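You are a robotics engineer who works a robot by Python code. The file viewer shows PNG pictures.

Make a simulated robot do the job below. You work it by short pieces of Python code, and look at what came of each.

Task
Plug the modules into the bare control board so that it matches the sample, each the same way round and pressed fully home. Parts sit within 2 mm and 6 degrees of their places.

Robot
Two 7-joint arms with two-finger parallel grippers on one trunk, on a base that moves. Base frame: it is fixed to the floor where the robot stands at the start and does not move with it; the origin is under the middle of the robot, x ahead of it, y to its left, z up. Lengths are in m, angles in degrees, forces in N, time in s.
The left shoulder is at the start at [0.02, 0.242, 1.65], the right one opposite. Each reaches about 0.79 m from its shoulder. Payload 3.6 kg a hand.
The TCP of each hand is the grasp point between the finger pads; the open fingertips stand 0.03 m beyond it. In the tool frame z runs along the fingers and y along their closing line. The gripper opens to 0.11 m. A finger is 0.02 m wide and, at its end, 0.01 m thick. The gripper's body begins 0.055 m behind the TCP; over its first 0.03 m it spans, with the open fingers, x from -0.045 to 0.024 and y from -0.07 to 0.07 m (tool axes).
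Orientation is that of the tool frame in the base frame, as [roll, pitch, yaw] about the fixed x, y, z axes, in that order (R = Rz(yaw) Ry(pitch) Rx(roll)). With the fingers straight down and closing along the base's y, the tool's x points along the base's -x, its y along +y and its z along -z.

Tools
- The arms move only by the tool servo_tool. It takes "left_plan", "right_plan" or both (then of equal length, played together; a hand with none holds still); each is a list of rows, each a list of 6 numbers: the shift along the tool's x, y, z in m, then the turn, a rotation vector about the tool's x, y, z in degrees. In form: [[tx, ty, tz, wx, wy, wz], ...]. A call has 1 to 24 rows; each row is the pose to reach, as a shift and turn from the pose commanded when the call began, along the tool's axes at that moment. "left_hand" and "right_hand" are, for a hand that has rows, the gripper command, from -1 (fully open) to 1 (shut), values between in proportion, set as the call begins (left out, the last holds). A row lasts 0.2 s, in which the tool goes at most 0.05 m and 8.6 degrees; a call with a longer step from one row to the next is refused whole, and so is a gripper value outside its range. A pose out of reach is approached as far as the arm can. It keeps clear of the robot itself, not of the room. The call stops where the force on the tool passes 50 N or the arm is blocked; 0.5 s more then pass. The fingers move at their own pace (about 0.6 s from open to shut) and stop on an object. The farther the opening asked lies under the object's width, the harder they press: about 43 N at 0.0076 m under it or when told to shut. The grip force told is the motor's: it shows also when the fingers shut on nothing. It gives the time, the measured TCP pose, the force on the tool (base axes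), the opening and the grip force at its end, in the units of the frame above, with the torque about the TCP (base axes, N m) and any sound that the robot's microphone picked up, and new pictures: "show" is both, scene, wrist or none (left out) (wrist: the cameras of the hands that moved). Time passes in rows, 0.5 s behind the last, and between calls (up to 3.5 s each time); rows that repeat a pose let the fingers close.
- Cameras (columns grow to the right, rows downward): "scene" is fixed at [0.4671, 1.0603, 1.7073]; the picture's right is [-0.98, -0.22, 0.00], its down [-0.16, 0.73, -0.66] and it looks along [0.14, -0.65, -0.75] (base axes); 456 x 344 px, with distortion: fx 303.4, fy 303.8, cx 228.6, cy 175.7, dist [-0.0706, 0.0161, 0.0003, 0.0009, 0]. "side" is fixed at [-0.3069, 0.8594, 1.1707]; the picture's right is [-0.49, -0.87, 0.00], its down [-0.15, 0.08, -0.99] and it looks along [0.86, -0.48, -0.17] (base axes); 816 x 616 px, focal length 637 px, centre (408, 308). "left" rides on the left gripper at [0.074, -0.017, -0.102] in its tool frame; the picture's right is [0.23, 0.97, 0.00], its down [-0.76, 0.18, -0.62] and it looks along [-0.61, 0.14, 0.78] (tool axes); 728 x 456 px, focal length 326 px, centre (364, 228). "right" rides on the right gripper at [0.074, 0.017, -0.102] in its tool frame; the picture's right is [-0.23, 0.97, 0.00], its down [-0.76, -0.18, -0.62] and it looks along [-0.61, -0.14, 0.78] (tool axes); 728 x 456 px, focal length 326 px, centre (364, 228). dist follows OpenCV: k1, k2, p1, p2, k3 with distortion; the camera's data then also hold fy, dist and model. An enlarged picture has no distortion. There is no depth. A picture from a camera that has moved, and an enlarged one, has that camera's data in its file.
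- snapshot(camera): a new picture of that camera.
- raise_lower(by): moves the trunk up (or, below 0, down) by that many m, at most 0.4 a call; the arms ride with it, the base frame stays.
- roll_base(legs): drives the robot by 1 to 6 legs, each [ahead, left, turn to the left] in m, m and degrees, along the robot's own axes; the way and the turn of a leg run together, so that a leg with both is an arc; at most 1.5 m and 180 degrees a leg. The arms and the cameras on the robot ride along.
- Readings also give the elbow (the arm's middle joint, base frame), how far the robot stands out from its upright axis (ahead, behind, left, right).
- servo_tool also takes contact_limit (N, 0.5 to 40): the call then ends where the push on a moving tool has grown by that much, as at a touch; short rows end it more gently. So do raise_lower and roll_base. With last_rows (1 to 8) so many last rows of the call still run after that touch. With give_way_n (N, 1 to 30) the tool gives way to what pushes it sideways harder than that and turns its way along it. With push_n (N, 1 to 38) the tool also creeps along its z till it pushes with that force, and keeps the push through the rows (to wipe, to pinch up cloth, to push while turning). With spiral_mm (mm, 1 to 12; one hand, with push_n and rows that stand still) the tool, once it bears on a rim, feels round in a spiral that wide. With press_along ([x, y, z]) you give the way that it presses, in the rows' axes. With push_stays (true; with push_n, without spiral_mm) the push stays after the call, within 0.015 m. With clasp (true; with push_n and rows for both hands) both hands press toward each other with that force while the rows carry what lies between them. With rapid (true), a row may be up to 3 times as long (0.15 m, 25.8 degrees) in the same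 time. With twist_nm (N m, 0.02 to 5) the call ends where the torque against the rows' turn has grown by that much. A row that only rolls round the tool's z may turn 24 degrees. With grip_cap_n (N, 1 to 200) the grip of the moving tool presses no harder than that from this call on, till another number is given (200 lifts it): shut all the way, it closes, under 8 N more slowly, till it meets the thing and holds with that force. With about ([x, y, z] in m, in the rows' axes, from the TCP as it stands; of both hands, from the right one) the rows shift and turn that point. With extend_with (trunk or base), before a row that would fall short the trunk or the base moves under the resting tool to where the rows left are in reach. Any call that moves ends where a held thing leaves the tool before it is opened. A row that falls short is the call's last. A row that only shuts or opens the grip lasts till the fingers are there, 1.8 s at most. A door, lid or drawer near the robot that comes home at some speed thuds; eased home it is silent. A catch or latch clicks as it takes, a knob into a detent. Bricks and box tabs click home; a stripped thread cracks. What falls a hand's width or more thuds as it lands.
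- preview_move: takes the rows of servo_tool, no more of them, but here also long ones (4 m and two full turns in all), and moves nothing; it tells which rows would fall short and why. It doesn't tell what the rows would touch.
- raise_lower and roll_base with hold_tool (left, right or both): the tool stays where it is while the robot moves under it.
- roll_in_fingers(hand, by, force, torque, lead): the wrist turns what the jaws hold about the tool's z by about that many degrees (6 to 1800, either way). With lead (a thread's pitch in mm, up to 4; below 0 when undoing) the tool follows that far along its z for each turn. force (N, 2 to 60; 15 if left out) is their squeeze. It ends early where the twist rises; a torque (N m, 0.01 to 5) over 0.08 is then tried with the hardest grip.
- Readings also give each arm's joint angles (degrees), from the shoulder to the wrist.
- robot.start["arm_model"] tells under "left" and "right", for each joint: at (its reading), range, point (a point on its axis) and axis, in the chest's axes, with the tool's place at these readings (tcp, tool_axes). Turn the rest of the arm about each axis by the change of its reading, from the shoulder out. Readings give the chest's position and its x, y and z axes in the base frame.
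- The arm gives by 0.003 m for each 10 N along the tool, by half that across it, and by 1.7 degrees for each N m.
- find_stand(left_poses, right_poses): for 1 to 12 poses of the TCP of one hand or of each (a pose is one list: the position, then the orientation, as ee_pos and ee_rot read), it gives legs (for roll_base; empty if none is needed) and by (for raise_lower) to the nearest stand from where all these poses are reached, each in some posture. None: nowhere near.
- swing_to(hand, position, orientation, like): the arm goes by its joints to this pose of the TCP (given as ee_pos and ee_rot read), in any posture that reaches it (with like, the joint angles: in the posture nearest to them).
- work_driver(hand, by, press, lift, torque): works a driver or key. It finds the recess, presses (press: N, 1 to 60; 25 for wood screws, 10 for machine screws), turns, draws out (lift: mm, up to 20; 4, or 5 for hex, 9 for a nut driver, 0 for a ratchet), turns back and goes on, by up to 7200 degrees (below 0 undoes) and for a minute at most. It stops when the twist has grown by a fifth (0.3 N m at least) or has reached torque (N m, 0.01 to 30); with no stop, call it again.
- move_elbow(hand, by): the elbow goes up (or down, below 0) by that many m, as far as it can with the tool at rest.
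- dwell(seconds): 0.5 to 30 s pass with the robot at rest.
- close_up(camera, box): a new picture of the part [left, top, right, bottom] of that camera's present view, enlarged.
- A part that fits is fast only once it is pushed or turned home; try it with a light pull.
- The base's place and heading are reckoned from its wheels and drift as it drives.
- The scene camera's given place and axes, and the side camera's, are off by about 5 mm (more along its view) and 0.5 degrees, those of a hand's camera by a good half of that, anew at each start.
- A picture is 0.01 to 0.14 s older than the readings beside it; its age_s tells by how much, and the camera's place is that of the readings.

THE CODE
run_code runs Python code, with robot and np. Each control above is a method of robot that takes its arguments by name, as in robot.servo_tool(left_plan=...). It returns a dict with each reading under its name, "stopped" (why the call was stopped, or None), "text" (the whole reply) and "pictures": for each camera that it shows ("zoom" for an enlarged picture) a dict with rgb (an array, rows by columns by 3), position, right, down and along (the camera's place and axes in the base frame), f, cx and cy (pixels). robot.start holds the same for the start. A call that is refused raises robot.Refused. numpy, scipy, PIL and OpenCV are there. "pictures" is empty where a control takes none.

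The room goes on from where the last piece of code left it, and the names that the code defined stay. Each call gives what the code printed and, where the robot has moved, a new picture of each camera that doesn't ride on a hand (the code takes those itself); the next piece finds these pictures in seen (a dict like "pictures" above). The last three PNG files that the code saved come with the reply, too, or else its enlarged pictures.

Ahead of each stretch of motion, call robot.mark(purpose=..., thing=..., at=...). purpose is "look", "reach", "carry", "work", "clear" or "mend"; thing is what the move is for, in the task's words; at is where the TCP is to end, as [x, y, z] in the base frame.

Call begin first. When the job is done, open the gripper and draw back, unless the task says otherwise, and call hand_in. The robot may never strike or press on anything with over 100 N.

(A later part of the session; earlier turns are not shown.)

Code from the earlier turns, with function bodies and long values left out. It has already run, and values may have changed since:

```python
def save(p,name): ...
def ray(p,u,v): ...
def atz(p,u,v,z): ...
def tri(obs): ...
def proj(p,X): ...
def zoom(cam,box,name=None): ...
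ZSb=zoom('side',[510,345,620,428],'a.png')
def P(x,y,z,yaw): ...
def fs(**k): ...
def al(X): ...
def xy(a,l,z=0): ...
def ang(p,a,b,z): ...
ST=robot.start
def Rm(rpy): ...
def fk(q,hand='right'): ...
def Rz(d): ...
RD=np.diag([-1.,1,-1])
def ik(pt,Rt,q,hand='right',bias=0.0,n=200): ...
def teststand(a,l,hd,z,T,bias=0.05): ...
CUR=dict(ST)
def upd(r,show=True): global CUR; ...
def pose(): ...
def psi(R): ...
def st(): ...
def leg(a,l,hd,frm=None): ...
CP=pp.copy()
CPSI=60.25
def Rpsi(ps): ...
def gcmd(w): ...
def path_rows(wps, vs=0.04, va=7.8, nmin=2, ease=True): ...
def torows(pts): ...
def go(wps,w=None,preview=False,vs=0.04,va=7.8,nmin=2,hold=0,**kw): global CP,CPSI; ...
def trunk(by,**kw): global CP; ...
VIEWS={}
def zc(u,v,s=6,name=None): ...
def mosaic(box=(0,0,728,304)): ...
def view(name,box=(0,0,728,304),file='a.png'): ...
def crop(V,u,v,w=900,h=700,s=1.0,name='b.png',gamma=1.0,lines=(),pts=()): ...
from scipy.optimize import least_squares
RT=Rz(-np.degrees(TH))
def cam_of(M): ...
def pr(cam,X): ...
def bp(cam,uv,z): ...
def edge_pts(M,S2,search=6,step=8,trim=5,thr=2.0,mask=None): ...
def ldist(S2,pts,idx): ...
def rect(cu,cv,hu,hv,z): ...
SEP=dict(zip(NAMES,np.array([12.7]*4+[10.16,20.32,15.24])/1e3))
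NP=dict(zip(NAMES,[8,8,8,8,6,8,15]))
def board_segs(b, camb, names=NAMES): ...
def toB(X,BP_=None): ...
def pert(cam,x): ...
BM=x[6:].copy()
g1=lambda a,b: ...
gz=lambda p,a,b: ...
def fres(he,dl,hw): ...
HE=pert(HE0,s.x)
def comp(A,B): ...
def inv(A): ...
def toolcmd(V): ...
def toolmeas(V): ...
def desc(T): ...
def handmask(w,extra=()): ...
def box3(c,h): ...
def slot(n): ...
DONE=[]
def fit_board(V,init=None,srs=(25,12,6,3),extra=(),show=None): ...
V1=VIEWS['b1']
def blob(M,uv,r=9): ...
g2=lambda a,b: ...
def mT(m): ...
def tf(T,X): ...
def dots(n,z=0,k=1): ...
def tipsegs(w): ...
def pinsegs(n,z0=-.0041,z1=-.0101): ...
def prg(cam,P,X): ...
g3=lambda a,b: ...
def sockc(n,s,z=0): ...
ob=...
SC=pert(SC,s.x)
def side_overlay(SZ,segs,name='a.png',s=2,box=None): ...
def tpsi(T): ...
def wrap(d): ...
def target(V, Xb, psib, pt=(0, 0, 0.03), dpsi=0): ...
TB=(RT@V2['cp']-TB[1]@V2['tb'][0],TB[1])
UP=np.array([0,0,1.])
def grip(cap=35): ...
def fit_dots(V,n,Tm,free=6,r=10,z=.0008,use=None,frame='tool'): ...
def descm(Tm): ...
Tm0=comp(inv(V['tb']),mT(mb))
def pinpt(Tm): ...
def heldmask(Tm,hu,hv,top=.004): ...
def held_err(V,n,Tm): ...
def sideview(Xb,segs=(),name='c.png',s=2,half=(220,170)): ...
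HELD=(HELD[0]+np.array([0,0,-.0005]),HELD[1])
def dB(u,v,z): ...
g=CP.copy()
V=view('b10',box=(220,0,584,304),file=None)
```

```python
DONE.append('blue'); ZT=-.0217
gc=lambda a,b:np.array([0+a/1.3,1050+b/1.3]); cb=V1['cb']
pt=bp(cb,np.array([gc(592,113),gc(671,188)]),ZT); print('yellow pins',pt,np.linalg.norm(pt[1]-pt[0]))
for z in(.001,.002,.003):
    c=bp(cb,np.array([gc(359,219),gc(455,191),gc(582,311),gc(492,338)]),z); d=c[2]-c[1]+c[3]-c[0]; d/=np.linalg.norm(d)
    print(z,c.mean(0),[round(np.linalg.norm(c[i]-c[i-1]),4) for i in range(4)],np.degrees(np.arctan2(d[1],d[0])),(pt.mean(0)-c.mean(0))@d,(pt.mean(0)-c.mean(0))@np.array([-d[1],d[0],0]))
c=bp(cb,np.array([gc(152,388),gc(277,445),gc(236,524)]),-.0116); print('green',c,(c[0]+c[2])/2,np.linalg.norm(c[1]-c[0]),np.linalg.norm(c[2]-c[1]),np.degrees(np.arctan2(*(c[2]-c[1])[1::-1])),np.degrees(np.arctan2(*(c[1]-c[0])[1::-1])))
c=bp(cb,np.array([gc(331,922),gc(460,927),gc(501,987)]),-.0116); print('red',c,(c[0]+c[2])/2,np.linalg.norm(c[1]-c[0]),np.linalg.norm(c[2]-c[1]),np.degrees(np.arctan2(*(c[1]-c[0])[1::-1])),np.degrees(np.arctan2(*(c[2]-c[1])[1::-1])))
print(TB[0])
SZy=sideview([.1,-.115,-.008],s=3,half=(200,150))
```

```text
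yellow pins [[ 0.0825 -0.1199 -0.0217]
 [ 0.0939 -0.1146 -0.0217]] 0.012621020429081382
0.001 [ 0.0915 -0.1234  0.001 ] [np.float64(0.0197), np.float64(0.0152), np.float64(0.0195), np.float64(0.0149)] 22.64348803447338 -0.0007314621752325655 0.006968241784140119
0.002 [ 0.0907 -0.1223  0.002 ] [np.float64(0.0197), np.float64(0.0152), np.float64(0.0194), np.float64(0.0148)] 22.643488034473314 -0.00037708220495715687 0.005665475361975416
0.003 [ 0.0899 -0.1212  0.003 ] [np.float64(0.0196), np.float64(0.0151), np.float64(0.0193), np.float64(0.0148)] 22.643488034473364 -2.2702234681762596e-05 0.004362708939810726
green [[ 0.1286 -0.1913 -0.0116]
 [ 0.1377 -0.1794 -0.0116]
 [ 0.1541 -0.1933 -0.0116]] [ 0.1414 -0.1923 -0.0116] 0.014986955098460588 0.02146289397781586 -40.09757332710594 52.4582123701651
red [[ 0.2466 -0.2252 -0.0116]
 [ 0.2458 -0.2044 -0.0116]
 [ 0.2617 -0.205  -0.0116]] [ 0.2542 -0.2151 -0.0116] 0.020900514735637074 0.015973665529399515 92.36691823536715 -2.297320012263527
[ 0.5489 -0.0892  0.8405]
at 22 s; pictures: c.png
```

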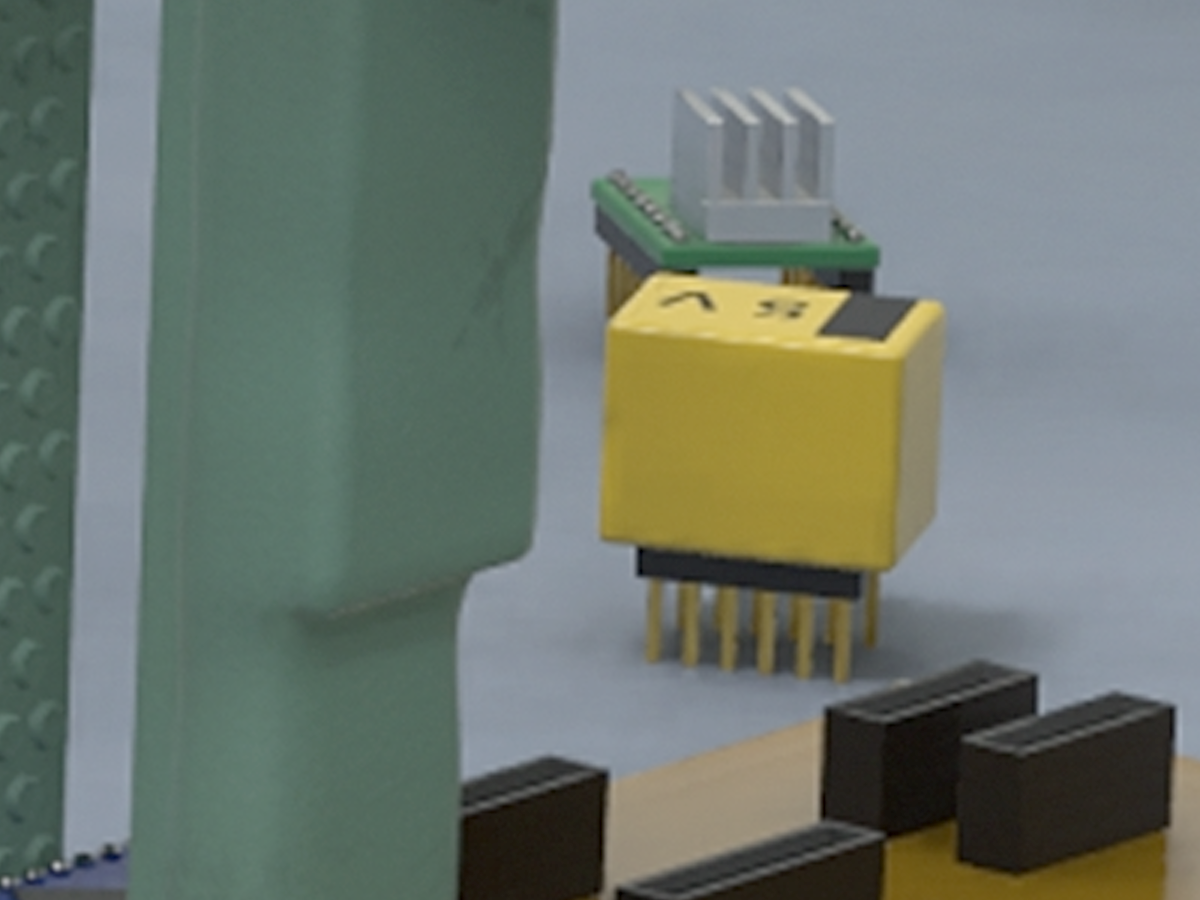

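```python
def go(wps,w=None,preview=False,vs=0.04,va=7.8,nmin=2,hold=0,pre=0,**kw):
    global CP,CPSI
    pts=path_rows(wps,vs,va,nmin)
    if hold: pts=np.vstack([pts]+[pts[-1:]]*hold)
    if pre: pts=np.vstack([np.r_[CP,CPSI]]*pre+[pts])
    if preview:
        print(len(pts),robot.preview_move(right_plan=torows(pts[np.unique(np.linspace(0,len(pts)-1,min(24,len(pts))).round().astype(int))]))['text']); return pts
    assert len(pts)<=24,len(pts)
    if w is not None: kw['right_hand']=gcmd(w)
    r=upd(robot.servo_tool(right_plan=torows(pts),**kw))
    ex=[l for l in r['text'].split('\n') if l.split(':')[0] not in ST and not l.startswith('left')]
    if ex: print('   EXTRA',ex)
    if r['stopped'] is None: CP=pts[-1,:3].copy(); CPSI=float(pts[-1,3])
    else: CP=pose()[0]; CPSI=CPSI+wrap(psi(pose()[1])-CPSI); print('   STOPPED: commanded pose reset from reading')
    print('   cmd',al(CP),round(CPSI,2),'meas-cmd mm',np.round(1000*(al(pose()[0])-al(CP)),1))
    return r
def Wb(Xb,psib,pt=(0,0,.03)):
    # commanded pose from the board frame, with no fresh view
    return RT.T@tf(TB,np.array(Xb)-Rz(psib)@RD@np.array(pt)), psib+np.degrees(np.arctan2(TB[1][1,0],TB[1][0,0]))
for k in('b2','b3','b4','b6'): print(k,(RT@VIEWS[k]['cp']-TB[1]@VIEWS[k]['tb'][0])*1e3)
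TB=(np.mean([RT@VIEWS[k]['cp']-TB[1]@VIEWS[k]['tb'][0] for k in('b3','b4','b6')],0),TB[1])
my=np.array([.0904,-.1218,-.0116,23.5-90])
g,ps=Wb([my[0],my[1],-.0105],23.5)
robot.mark(purpose='clear',thing='blue controller module',at=(CP+.02*UP).tolist())
go([(CP+.02*UP,CPSI)],w=.032,pre=1,vs=.02)
robot.mark(purpose='reach',thing='yellow relay module',at=g.tolist())
go([(CP+.012*UP,CPSI-3),(g+.045*UP,ps),(g,ps)],vs=.025)
V=view('y1'); fit_board(V)
def boxsegs(hu,hv,z0,z1):
    a=rect(0,0,hu,hv,z0);b=rect(0,0,hu,hv,z1); return np.concatenate([a,b,np.stack([a[:,0],b[:,0]],1)])
YS=np.concatenate([boxsegs(.00775,.0097,-.0016,.014),pinsegs('yellow')[[0,6]]])
crop(V,2180,1150,800,700,1.5,'b.png',.7,lines=pr(V['cb'],tf(mT(my),YS)))
SZ=sideview(my[:3],np.concatenate([tf(mT(my),YS),tf(V['tb'],tipsegs(.032))]),s=2)
```

```text
b2 [548.8877 -89.207  840.5374]
b3 [549.6142 -88.131  841.7041]
b4 [550.3145 -88.6021 841.7257]
b6 [549.5241 -87.9    841.6925]
t 23.8 stop None | al [ 0.577  -0.0502  0.8928] psi 88.40 rot [-179.8, 0.0, -78.7] F [0.3, -0.1, 0.3] w 0.0324 gf 0.0
   q [-29.2, 23.6, 30.7, 111.9, 70.7, -112.2, -8.1] elbow [ 0.3571 -0.2359  1.097 ] base [0.0598, 0.045, 73.1] chest [0.0791 0.0434 1.35  ] L [0.1166 0.4804 0.87  ]
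   EXTRA ["right joints allow a turn about the tool's z of: [160.0, -230.0]"]
   cmd [ 0.5777 -0.0484  0.8932] 88.56 meas-cmd mm [-0.7 -1.8 -0.4]
t 26.4 stop None | al [ 0.6371 -0.213   0.8619] psi 22.20 rot [-179.9, -0.3, -144.9] F [-0.8, -0.4, 0.5] w 0.0324 gf 0.1
   q [-28.4, 21.6, 54.7, 86.7, 69.1, -103.2, 19.1] elbow [ 0.3514 -0.238   1.0985] base [0.0598, 0.045, 73.1] chest [0.0791 0.0433 1.35  ] L [0.1166 0.4803 0.87  ]
   EXTRA ["right joints allow a turn about the tool's z of: [260.0, -200.0]"]
   cmd [ 0.6371 -0.2122  0.8612] 22.06 meas-cmd mm [-0.  -0.8  0.7]
board fit n 386 med 0.14 inl 0.87 tool in board [  91.43 -121.5    19.08] psi 23.52 lean(top toward a,l) [ 0.11 -0.24]
b.png origin (1780, 800) scale 1.5
at 26 s; pictures: scene, side, a.png, b.png, c.png
```

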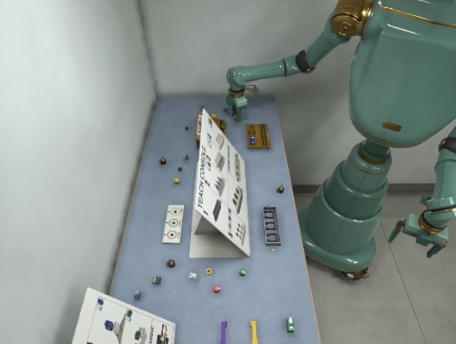

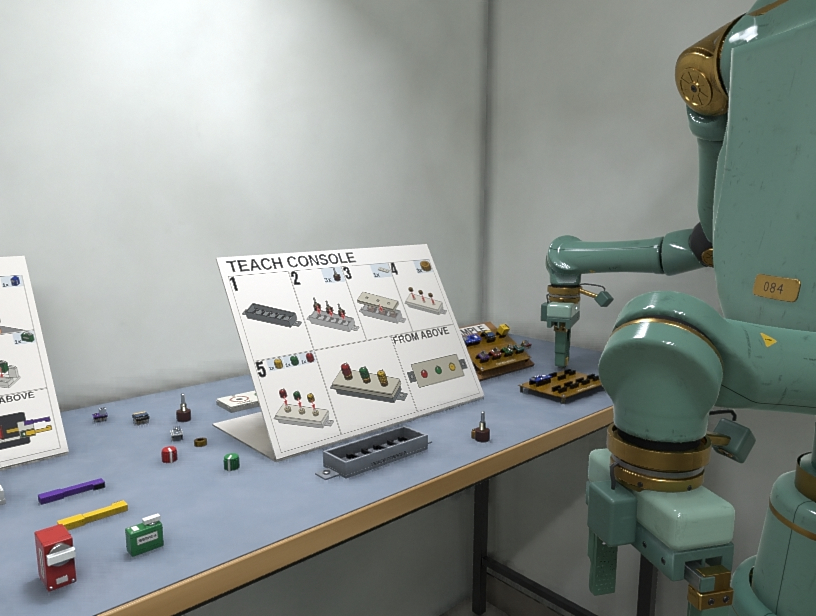

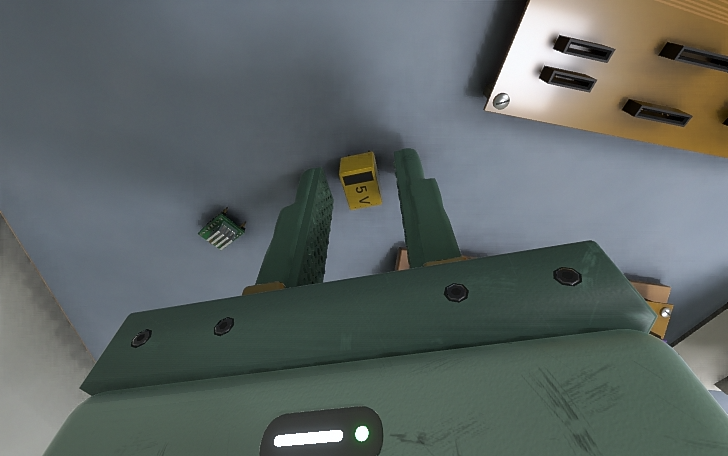

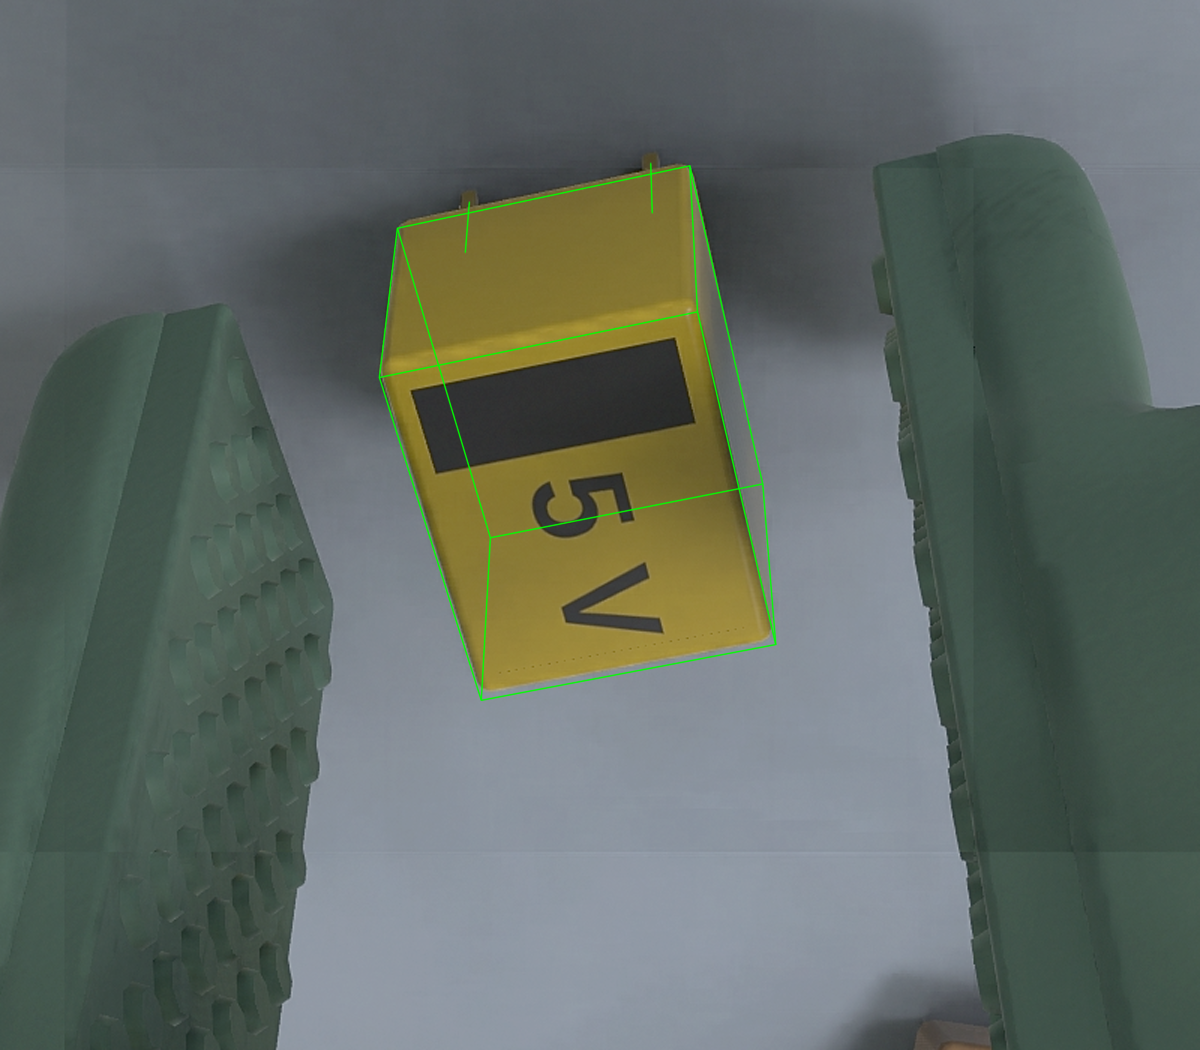

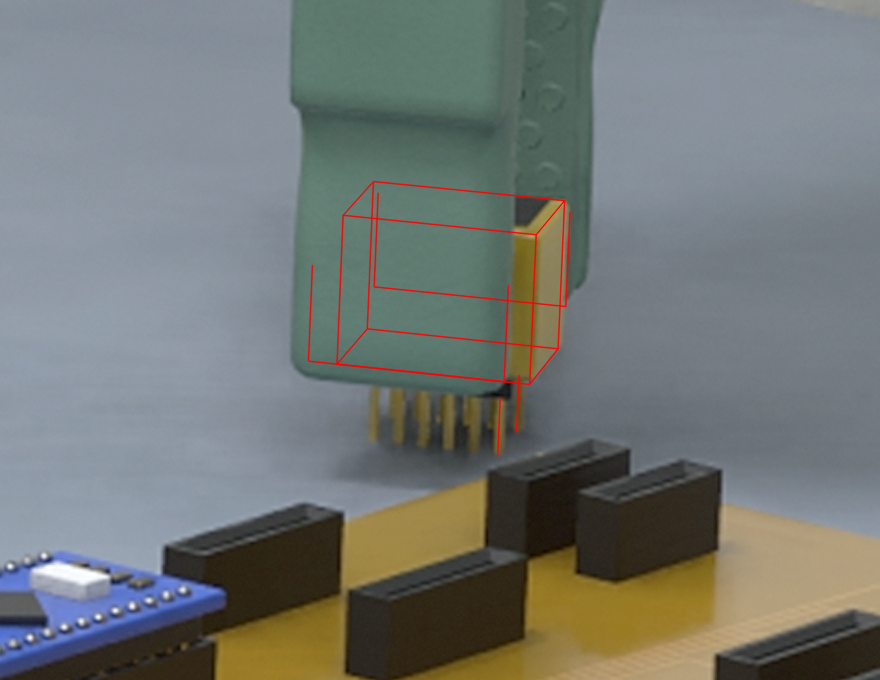

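```python
HELD=comp(inv(V['tb']),mT(my)); HELD=(HELD[0]+np.array([.00045,0,0]),HELD[1]); print(descm(HELD)); HELD[0][1]=0
grip()
g,ps=Wb(slot('yellow')+[0,0,.004],90,pinpt(HELD))
robot.mark(purpose='carry',thing='yellow relay module',at=(g-.010*UP).tolist())
go([(CP+.046*UP,CPSI+5),(g+.02*UP,ps-3),(g,ps)],vs=.025)
V=view('y2'); HM=(.0078,.0098,.014)
fit_board(V,extra=heldmask(HELD,*HM),show='a.png'); held_err(V,'yellow',HELD)
crop(V,2180,1050,600,550,1.8,'b.png',.7,lines=pr(HE,tf(HELD,YS)))
SZ=sideview(slot('yellow')+[0,0,.005],tf(comp(V['tb'],HELD),pinsegs('yellow')[[0,5,11]]),s=3,half=(150,130))
```

```text
in tool [ 1.52 -0.   30.68] yaw -0.02 tilt [-0.    0.27]
t 27.6 stop None | al [ 0.6367 -0.2129  0.8621] psi 22.20 rot [-179.8, -0.3, -144.9] F [0.3, -0.2, 1.2] w 0.0143 gf 31.6
   q [-28.5, 21.6, 54.6, 86.9, 69.1, -103.2, 19.2] elbow [ 0.3514 -0.238   1.0985] base [0.0598, 0.045, 73.1] chest [0.0791 0.0433 1.35  ] L [0.1165 0.4803 0.8699]
   EXTRA ['right_mean force: [0.22, -0.28, 0.71]', "right joints allow a turn about the tool's z of: [260.0, -200.0]"]
   cmd [ 0.6371 -0.2122  0.8612] 22.06 meas-cmd mm [-0.4 -0.7  0.9]
t 30.3 stop None | al [ 0.5744 -0.1429  0.8871] psi 88.60 rot [179.8, 0.1, -78.5] F [0.4, 0.3, 0.3] w 0.0143 gf 31.5
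   q [-37.9, 18.7, 43.5, 108.7, 71.9, -105.6, -25.9] elbow [ 0.3149 -0.268   1.1142] base [0.0598, 0.045, 73.1] chest [0.0784 0.0448 1.3496] L [0.1166 0.4803 0.87  ]
   EXTRA ["right joints allow a turn about the tool's z of: [340.0, -160.0]"]
   cmd [ 0.5756 -0.1416  0.8865] 88.56 meas-cmd mm [-1.2 -1.3  0.6]
board fit n 619 med 0.15 inl 0.92 tool in board [ 27.89 -52.18  45.29] psi 89.90 lean(top toward a,l) [ 0.3  -0.47]
a.png origin (1362, 423) scale 0.55
pin tips rel. slot mouth (mm) [0.54 0.91 4.5 ] yaw -0.13 tilt [ 0.04 -0.47]
b.png origin (1880, 775) scale 1.8
at 30 s; pictures: scene, side, a.png, b.png, c.png
```

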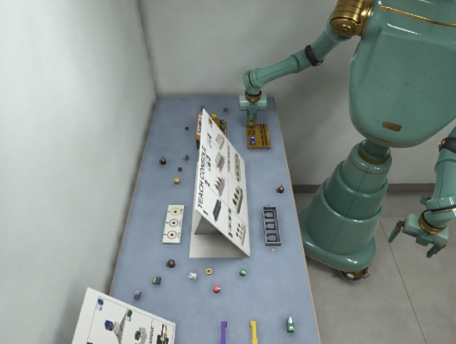

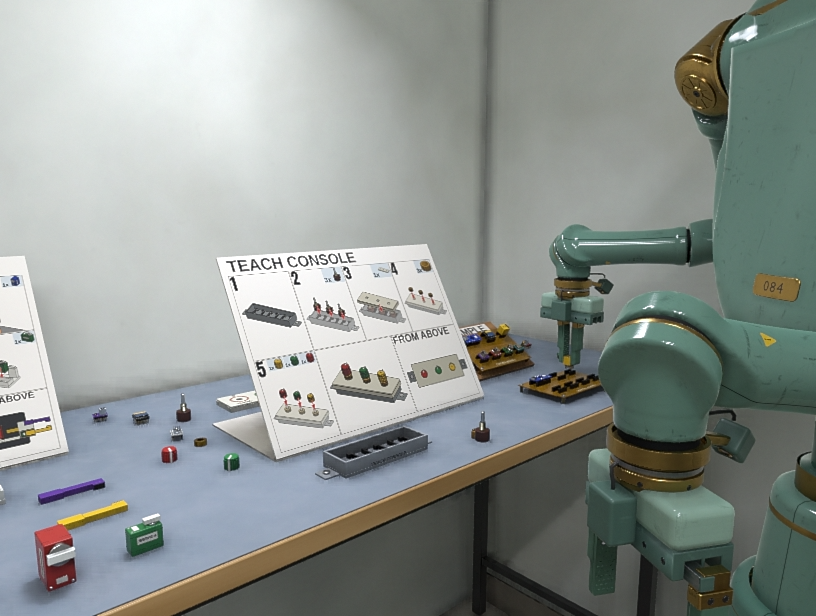

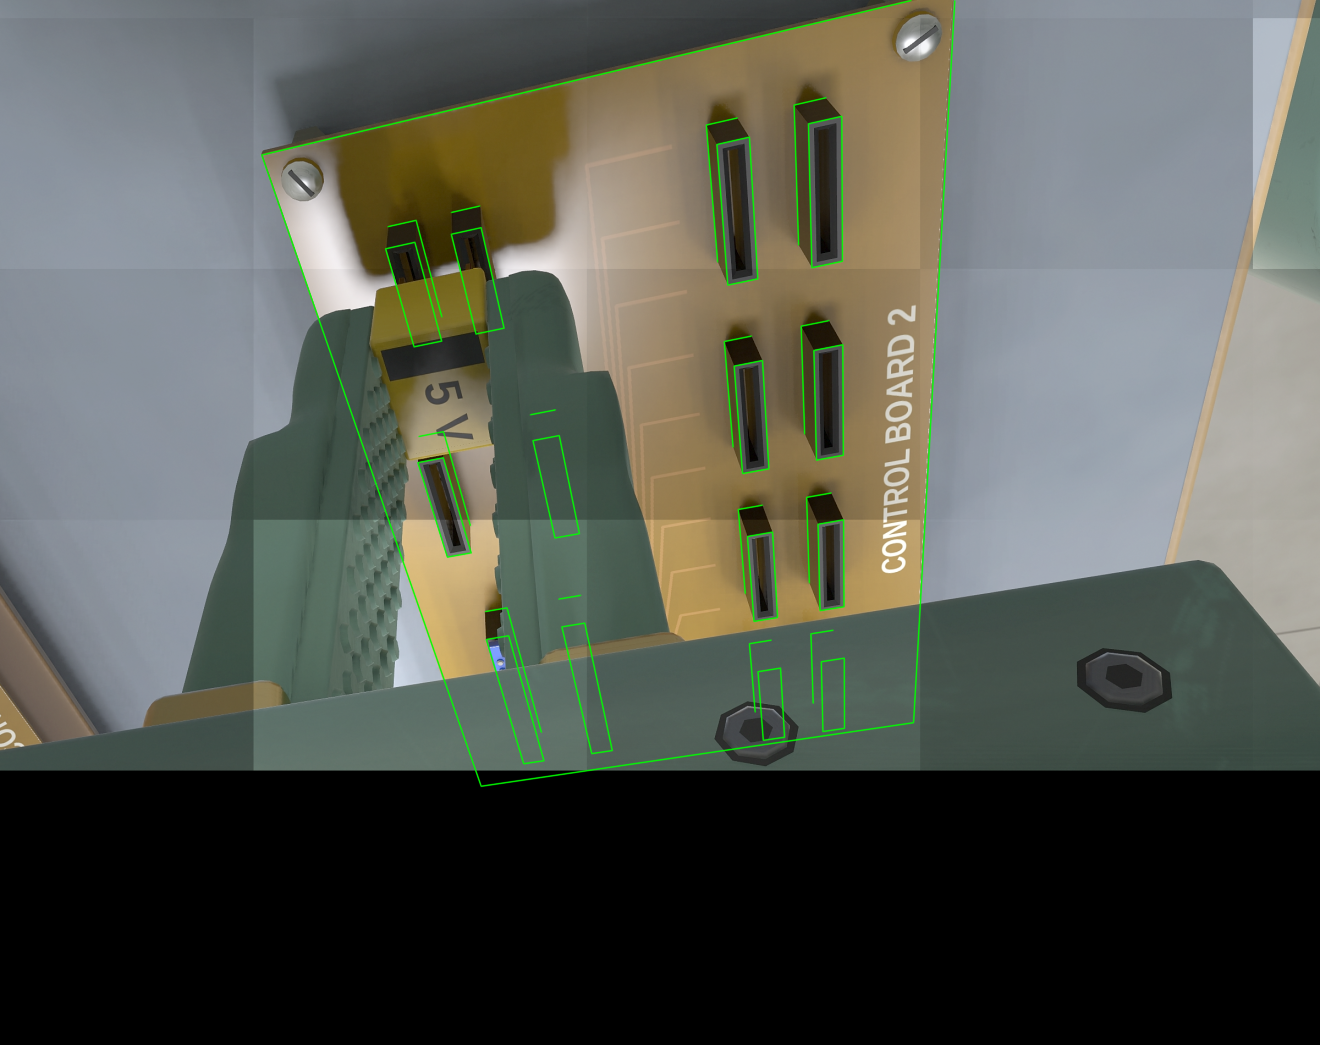

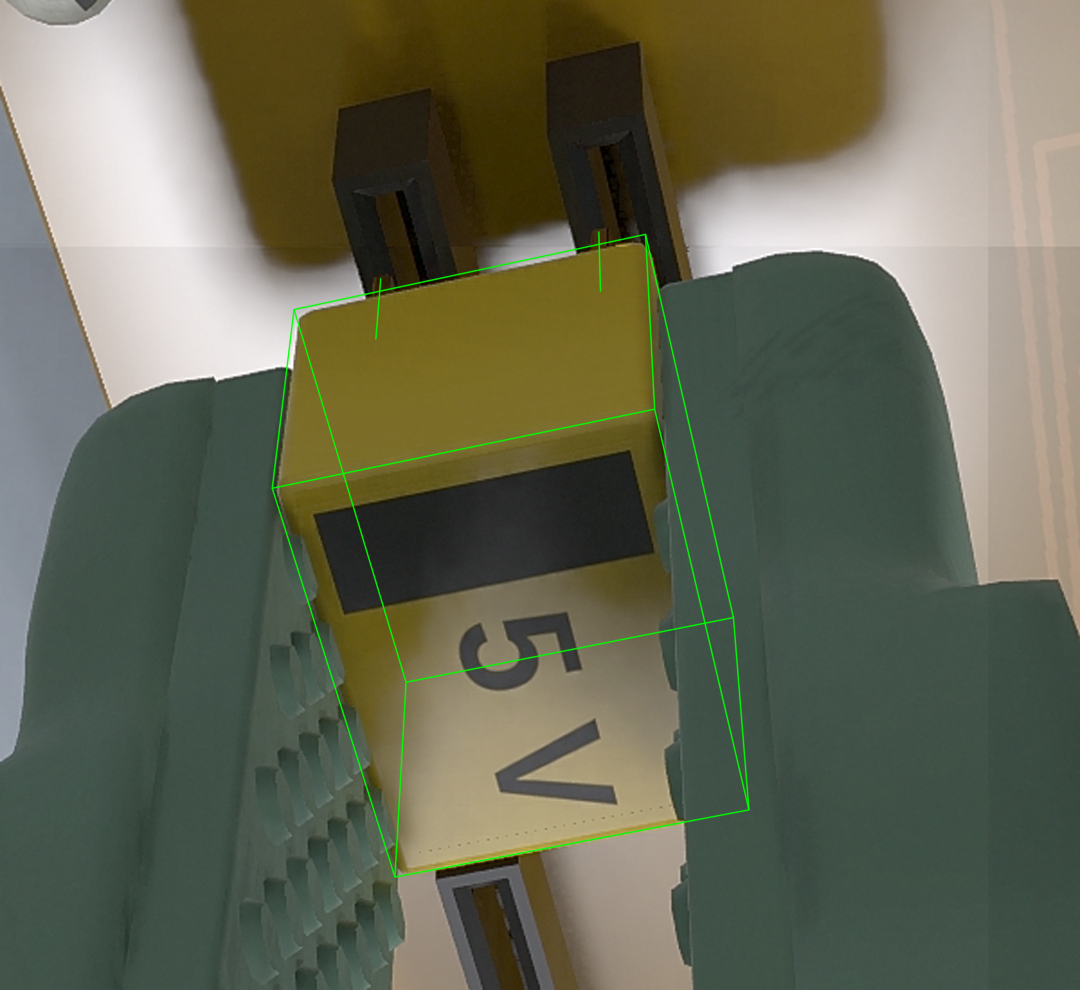

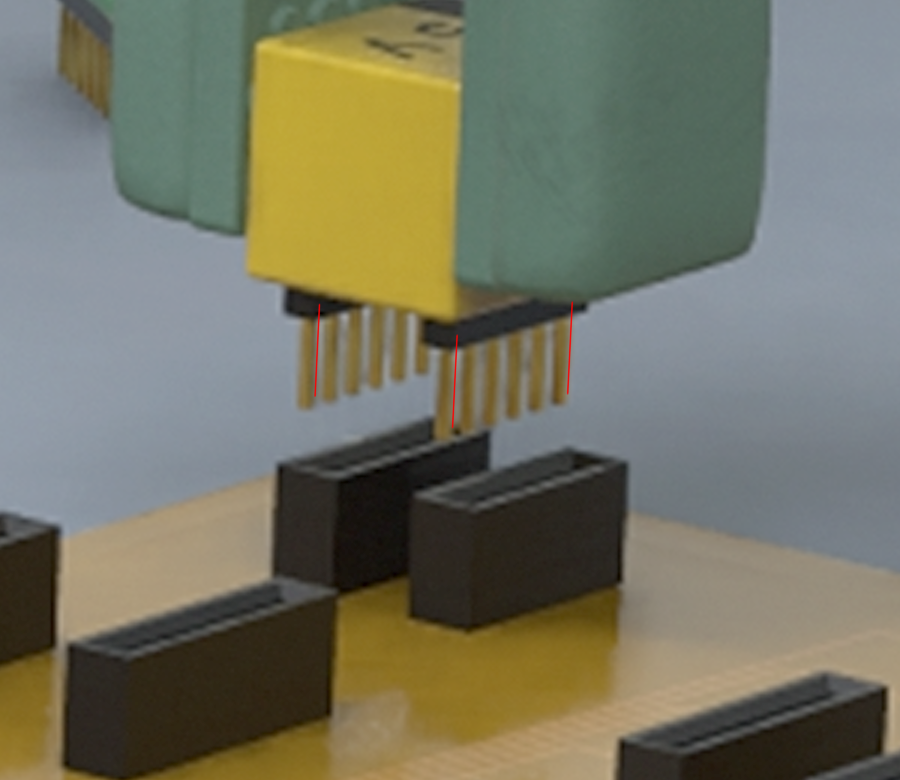

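```python
def view_edges(V,extra=(),done=()):
    cb=V['cb']; ex=list(extra)+[pr(cb,box3(slot(n)+[0,0,.007],[SEP[n]/2+.003,NP[n]*.00127+.004,.007])) for n in done]
    return edge_pts(V['m'],pr(cb,board_segs(BM,cb[0])),3,mask=handmask(V['cur']['right_gripper_width'],ex))
Vs=[VIEWS[k] for k in('b1','b2','b6','y1','y2')]
Es=[view_edges(Vs[0]),view_edges(Vs[1]),view_edges(Vs[2],heldmask(Tm0,.0091,.023)),view_edges(Vs[3],done=['blue']),view_edges(Vs[4],heldmask(HELD,*HM),['blue'])]
def res(x): return np.concatenate([ldist(pr(pert(W['cb'],x[18+6*i:24+6*i]),board_segs(x[:18],W['cb'][0])),*E)*np.where(E[1]<4,.3,1) for i,(W,E) in enumerate(zip(Vs,Es))])
s=least_squares(res,np.r_[BM,np.zeros(30)],loss='cauchy',f_scale=.4,x_scale=1e-3)
print(np.round((s.x[:18]-BM)*1e3,3),np.median(np.abs(s.fun))); print(np.round(s.x[18:].reshape(-1,6)*1e3,2))
# side camera by edges
S=board_segs(BM,SC[0]); Zs=dict(ZSb); big=np.zeros((2736,4368,3),np.uint8); big[:616,:816]=ZSb['rgb']; Zs['rgb']=big
for sr in(4,2.5):
    pts,idx=edge_pts(Zs,prg(SC,Zs,S),sr,step=5,trim=4,thr=5)
    s2=least_squares(lambda x:np.r_[ldist(prg(pert(SC,x),Zs,S),pts,idx)*np.where(idx<4,.2,1),.5*np.concatenate([prg(pert(SC,x),P_,X)-uv for P_,X,uv in ob[:15]])],np.zeros(6),loss='cauchy',f_scale=.5,x_scale=1e-3); SC=pert(SC,s2.x)
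    print(len(pts),np.median(np.abs(s2.fun)),s2.x*1e3)
SZ=sideview(slot('yellow')+[0,0,.005],np.concatenate([tf(comp(V['tb'],HELD),pinsegs('yellow')[[0,5,11]]),board_segs(BM,SC[0],['yellow'])[4:],tf(V['tb'],tipsegs(.0143))]),s=4,half=(120,110))
```

```text
[-0.021 -0.036  0.005 -0.001 -0.022  0.094 -0.029  0.01  -0.04  -0.006 -0.049 -0.056 -0.044  0.115 -0.048  0.034 -0.042  0.011] 0.10210633403869736
[[-0.15 -0.4   0.08  1.12 -0.16  0.65]
 [-0.14 -0.25  0.12  0.89  0.04  0.79]
 [-0.07  0.21 -0.01 -1.2  -0.28  0.51]
 [-0.16  0.35  0.15 -1.98 -0.87 -0.11]
 [ 0.01  0.36  0.17 -1.86 -0.14  0.63]]
557 0.2656992597906367 [-5.1289  5.1284  6.899   1.4042  4.8823  2.2086]
549 0.2594486926483103 [ 0.4082 -0.2999 -0.3629 -0.1117 -0.1636 -0.1862]
at 30 s; pictures: c.png
```

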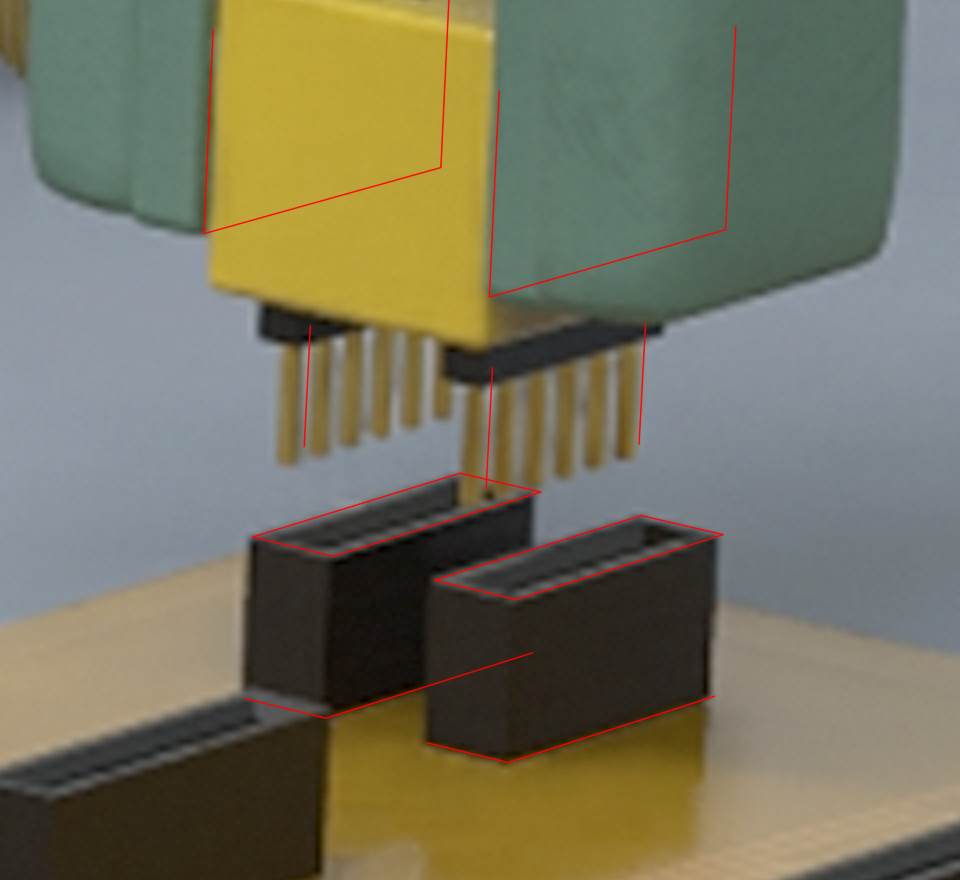

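```python
BM=s.x[:18].copy()
for i,W in enumerate(Vs): W['cb']=pert(W['cb'],s.x[18+6*i:24+6*i]); W['tb']=comp(W['cb'],inv(HE))
HELD=(HELD[0]+np.array([-.0007,0,.0005]),HELD[1]); e=held_err(V,'yellow',HELD)*1e3
g=CP+dB(-e[0],-e[1],-e[2]-4)
r=go([(CP+dB(-e[0],-e[1],-1),CPSI),(g,CPSI)],vs=.003,contact_limit=8)
V=view('y3',box=(220,60,584,288),file=None); fit_board(V,extra=heldmask(HELD,*HM)); held_err(V,'yellow',HELD)
SZ=sideview(slot('yellow')+[0,0,.005],tf(comp(V['tb'],HELD),pinsegs('yellow')[[0,5,11]]),s=3,half=(120,110)); print(CUR['right_torque'])
```

```text
pin tips rel. slot mouth (mm) [0.57 1.59 4.04] yaw -0.09 tilt [ 0.03 -0.37]
t 31.4 stop None | al [ 0.5739 -0.1425  0.8809] psi 88.40 rot [179.7, -0.1, -78.7] F [-1.5, -1.3, 6.8] w 0.0143 gf 31.5
   q [-37.5, 18.4, 43.1, 107.6, 70.8, -104.3, -27.0] elbow [ 0.3175 -0.2631  1.1144] base [0.0598, 0.045, 73.1] chest [0.0779 0.0448 1.3489] L [0.1166 0.4802 0.8697]
   EXTRA ["right joints allow a turn about the tool's z of: [340.0, -160.0]"]
   cmd [ 0.575  -0.1432  0.8785] 88.56 meas-cmd mm [-1.1  0.7  2.4]
board fit n 399 med 0.11 inl 0.95 tool in board [ 27.21 -56.65  39.25] psi 89.83 lean(top toward a,l) [ 0.21 -0.28]
pin tips rel. slot mouth (mm) [-0.02 -3.1  -2.03] yaw -0.19 tilt [-0.06 -0.29]
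[-0.01, 0.07, 0.02]
at 31 s; pictures: scene, side, c.png
```

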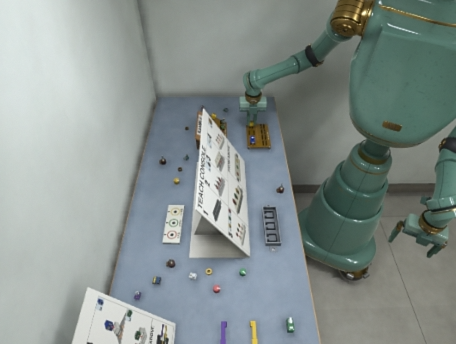

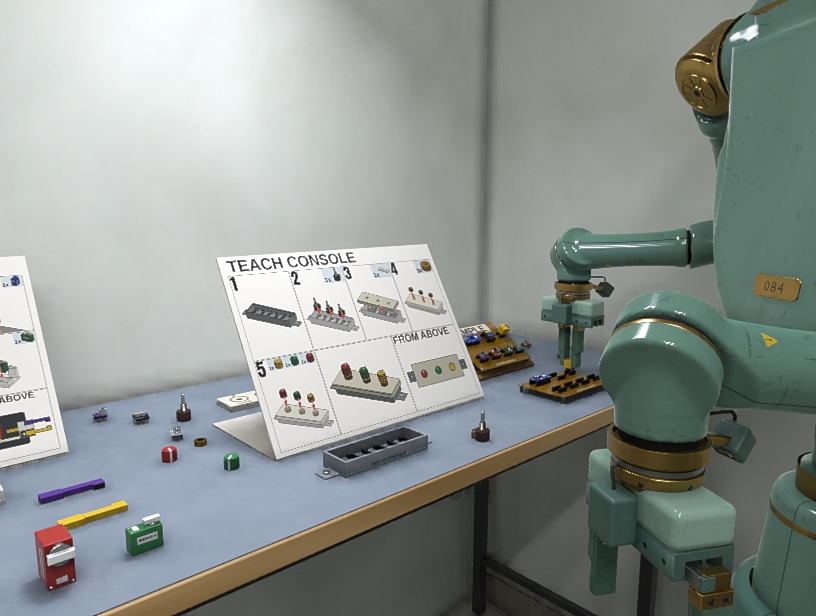

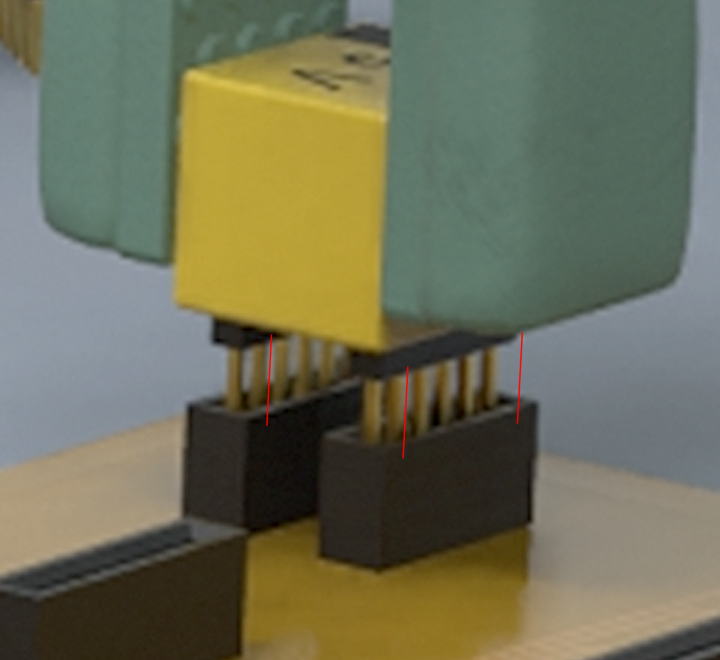

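```python
def fit_board(V,init=None,extra=(),show=None,offs=((0,0),(0,2),(0,-2),(2,0),(-2,0),(0,4),(0,-4)),srs=(14,7,3)):
    c0=init if init is not None else comp(inv(TB),comp(toolcmd(V),HE))
    ex=list(extra)+[pr(c0,box3(slot(n)+[0,0,.011 if n in('yellow','teal') else .007],[SEP[n]/2+.003,NP[n]*.00127+.003,.009 if n in('yellow','teal') else .006])) for n in DONE]
    mask=handmask(V['cur']['right_gripper_width'],ex); S=board_segs(BM,c0[0]); best=None
    for o in offs:
        cb=(c0[0]+np.r_[o,0]*1e-3,c0[1])
        for sr in srs:
            pts,idx=edge_pts(V['m'],pr(cb,S),sr,mask=mask,step=6)
            s=least_squares(lambda x:np.r_[ldist(pr(pert(cb,x),S),pts,idx)*np.where(idx<4,.4,1),np.tile(x[3:]/.004,20)*(sr>7)*sr/8],np.zeros(6),loss='cauchy',f_scale=sr/8,x_scale=1e-3); cb=pert(cb,s.x)
        r=np.abs(s.fun[:len(pts)]); sc=np.exp(-(r/.5)**2).sum()
        if best is None or sc>best[0]: best=(sc,cb,r)
    sc,cb,r=best; V['cb']=cb; V['tb']=comp(cb,inv(HE))
    print('board fit n',len(r),'med %.2f inl %.2f'%(np.median(r),(r<.6).mean()),'tool in board',desc(V['tb']),'| cmd in board',np.round(comp(inv(TB),toolcmd(V))[0]*1e3,2))
    if show:
        c=pr(cb,np.zeros(3)); crop(V,c[0],900,2400,1800,.45,show,.7,lines=pr(cb,S))
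    return cb
fit_board(V,extra=heldmask(HELD,*HM)); held_err(V,'yellow',HELD)
crop(V,2180,1000,600,550,1.6,'b.png',.6,lines=pr(V['cb'],board_segs(BM,V['cb'][0],['yellow'])))
```

```text
board fit n 690 med 0.13 inl 0.94 tool in board [ 27.22 -53.27  39.2 ] psi 89.82 lean(top toward a,l) [ 0.23 -0.35] | cmd in board [ 26.56 -54.35  36.74]
pin tips rel. slot mouth (mm) [-0.03  0.32 -2.08] yaw -0.20 tilt [-0.04 -0.35]
b.png origin (1880, 725) scale 1.6
at 31 s; pictures: b.png
```

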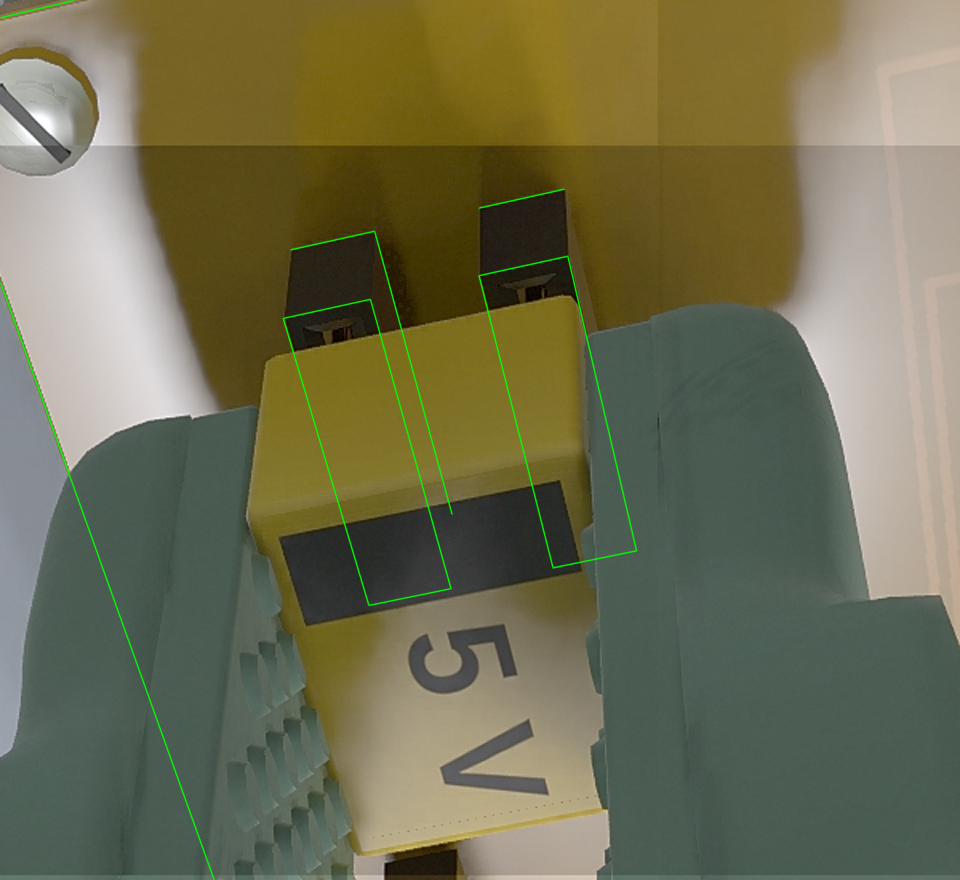

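```python
def press(n,label,e,HM,key,corr=(0,0)):
    g=CP+dB(corr[0],corr[1],-(6+e[2])-(23-CUR['right_contact_force'][2])*.36)
    robot.mark(purpose='work',thing=label,at=(g+.008*UP).tolist())
    r=go([(g,CPSI)],vs=.002,contact_limit=30); print(CUR['right_torque'])
    return r
def pull(f=3.5):
    return go([(CP+dB(0,0,(CUR['right_contact_force'][2]+f)*.36),CPSI)],vs=.005,hold=1)
e=held_err(V,'yellow',HELD)*1e3
r=press('yellow','yellow relay module',e,HM,'y4',corr=(0,-.3))
if 'snap' in r['text'] and r['stopped'] is None: pull()
c0=(V['cb'][0]+[0,0,-.0039],V['cb'][1])
V=view('y4',box=(220,60,584,288),file=None); fit_board(V,init=c0,extra=heldmask(HELD,*HM)); held_err(V,'yellow',HELD)
SZ=sideview(slot('yellow')+[0,0,.005],s=4,half=(120,110))
# green, from the still taken at the relay
W=VIEWS['y1']; mg=np.array([.1414,-.1923,-.0116,-39-90])
DS=np.concatenate([rect(0,0,.0076,.0102,0),pinsegs('green')[[0,8]]])
crop(W,1330,1370,400,360,2.5,'b.png',.7,lines=pr(W['cb'],tf(mT(mg),DS)))
```

```text
pin tips rel. slot mouth (mm) [-0.03  0.32 -2.08] yaw -0.20 tilt [-0.04 -0.35]
t 32.8 stop None | al [ 0.5742 -0.1437  0.8769] psi 88.50 rot [-179.9, -0.1, -78.6] F [-2.4, 1.5, 18.1] w 0.0143 gf 31.9
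   q [-37.2, 18.3, 42.7, 106.6, 69.8, -103.0, -28.2] elbow [ 0.3183 -0.2659  1.1152] base [0.0598, 0.0451, 73.1] chest [0.0773 0.0451 1.351 ] L [0.1151 0.48   0.871 ]
   EXTRA ["right joints allow a turn about the tool's z of: [340.0, -160.0]", 'heard: snap']
   cmd [ 0.575  -0.1435  0.8687] 88.56 meas-cmd mm [-0.8 -0.2  8.2]
[-0.05, 0.05, 0.0]
t 33.7 stop None | al [ 0.5743 -0.1437  0.8769] psi 88.50 rot [179.8, -0.1, -78.6] F [-1.5, 2.6, 0.4] w 0.0143 gf 31.9
   q [-37.5, 18.3, 42.8, 107.0, 70.2, -103.1, -27.9] elbow [ 0.3148 -0.2651  1.1148] base [0.0598, 0.0451, 73.1] chest [0.0785 0.044  1.3494] L [0.1156 0.4799 0.87  ]
   EXTRA ["right joints allow a turn about the tool's z of: [340.0, -160.0]"]
   cmd [ 0.575  -0.1435  0.8765] 88.56 meas-cmd mm [-0.7 -0.2  0.4]
board fit n 654 med 0.13 inl 0.93 tool in board [ 27.16 -53.61  34.91] psi 89.92 lean(top toward a,l) [ 0.16 -0.47] | cmd in board [ 26.56 -54.65  34.77]
pin tips rel. slot mouth (mm) [-0.04  0.07 -6.38] yaw -0.11 tilt [-0.1  -0.47]
b.png origin (1130, 1190) scale 2.5
at 34 s; pictures: scene, side, c.png, b.png
```

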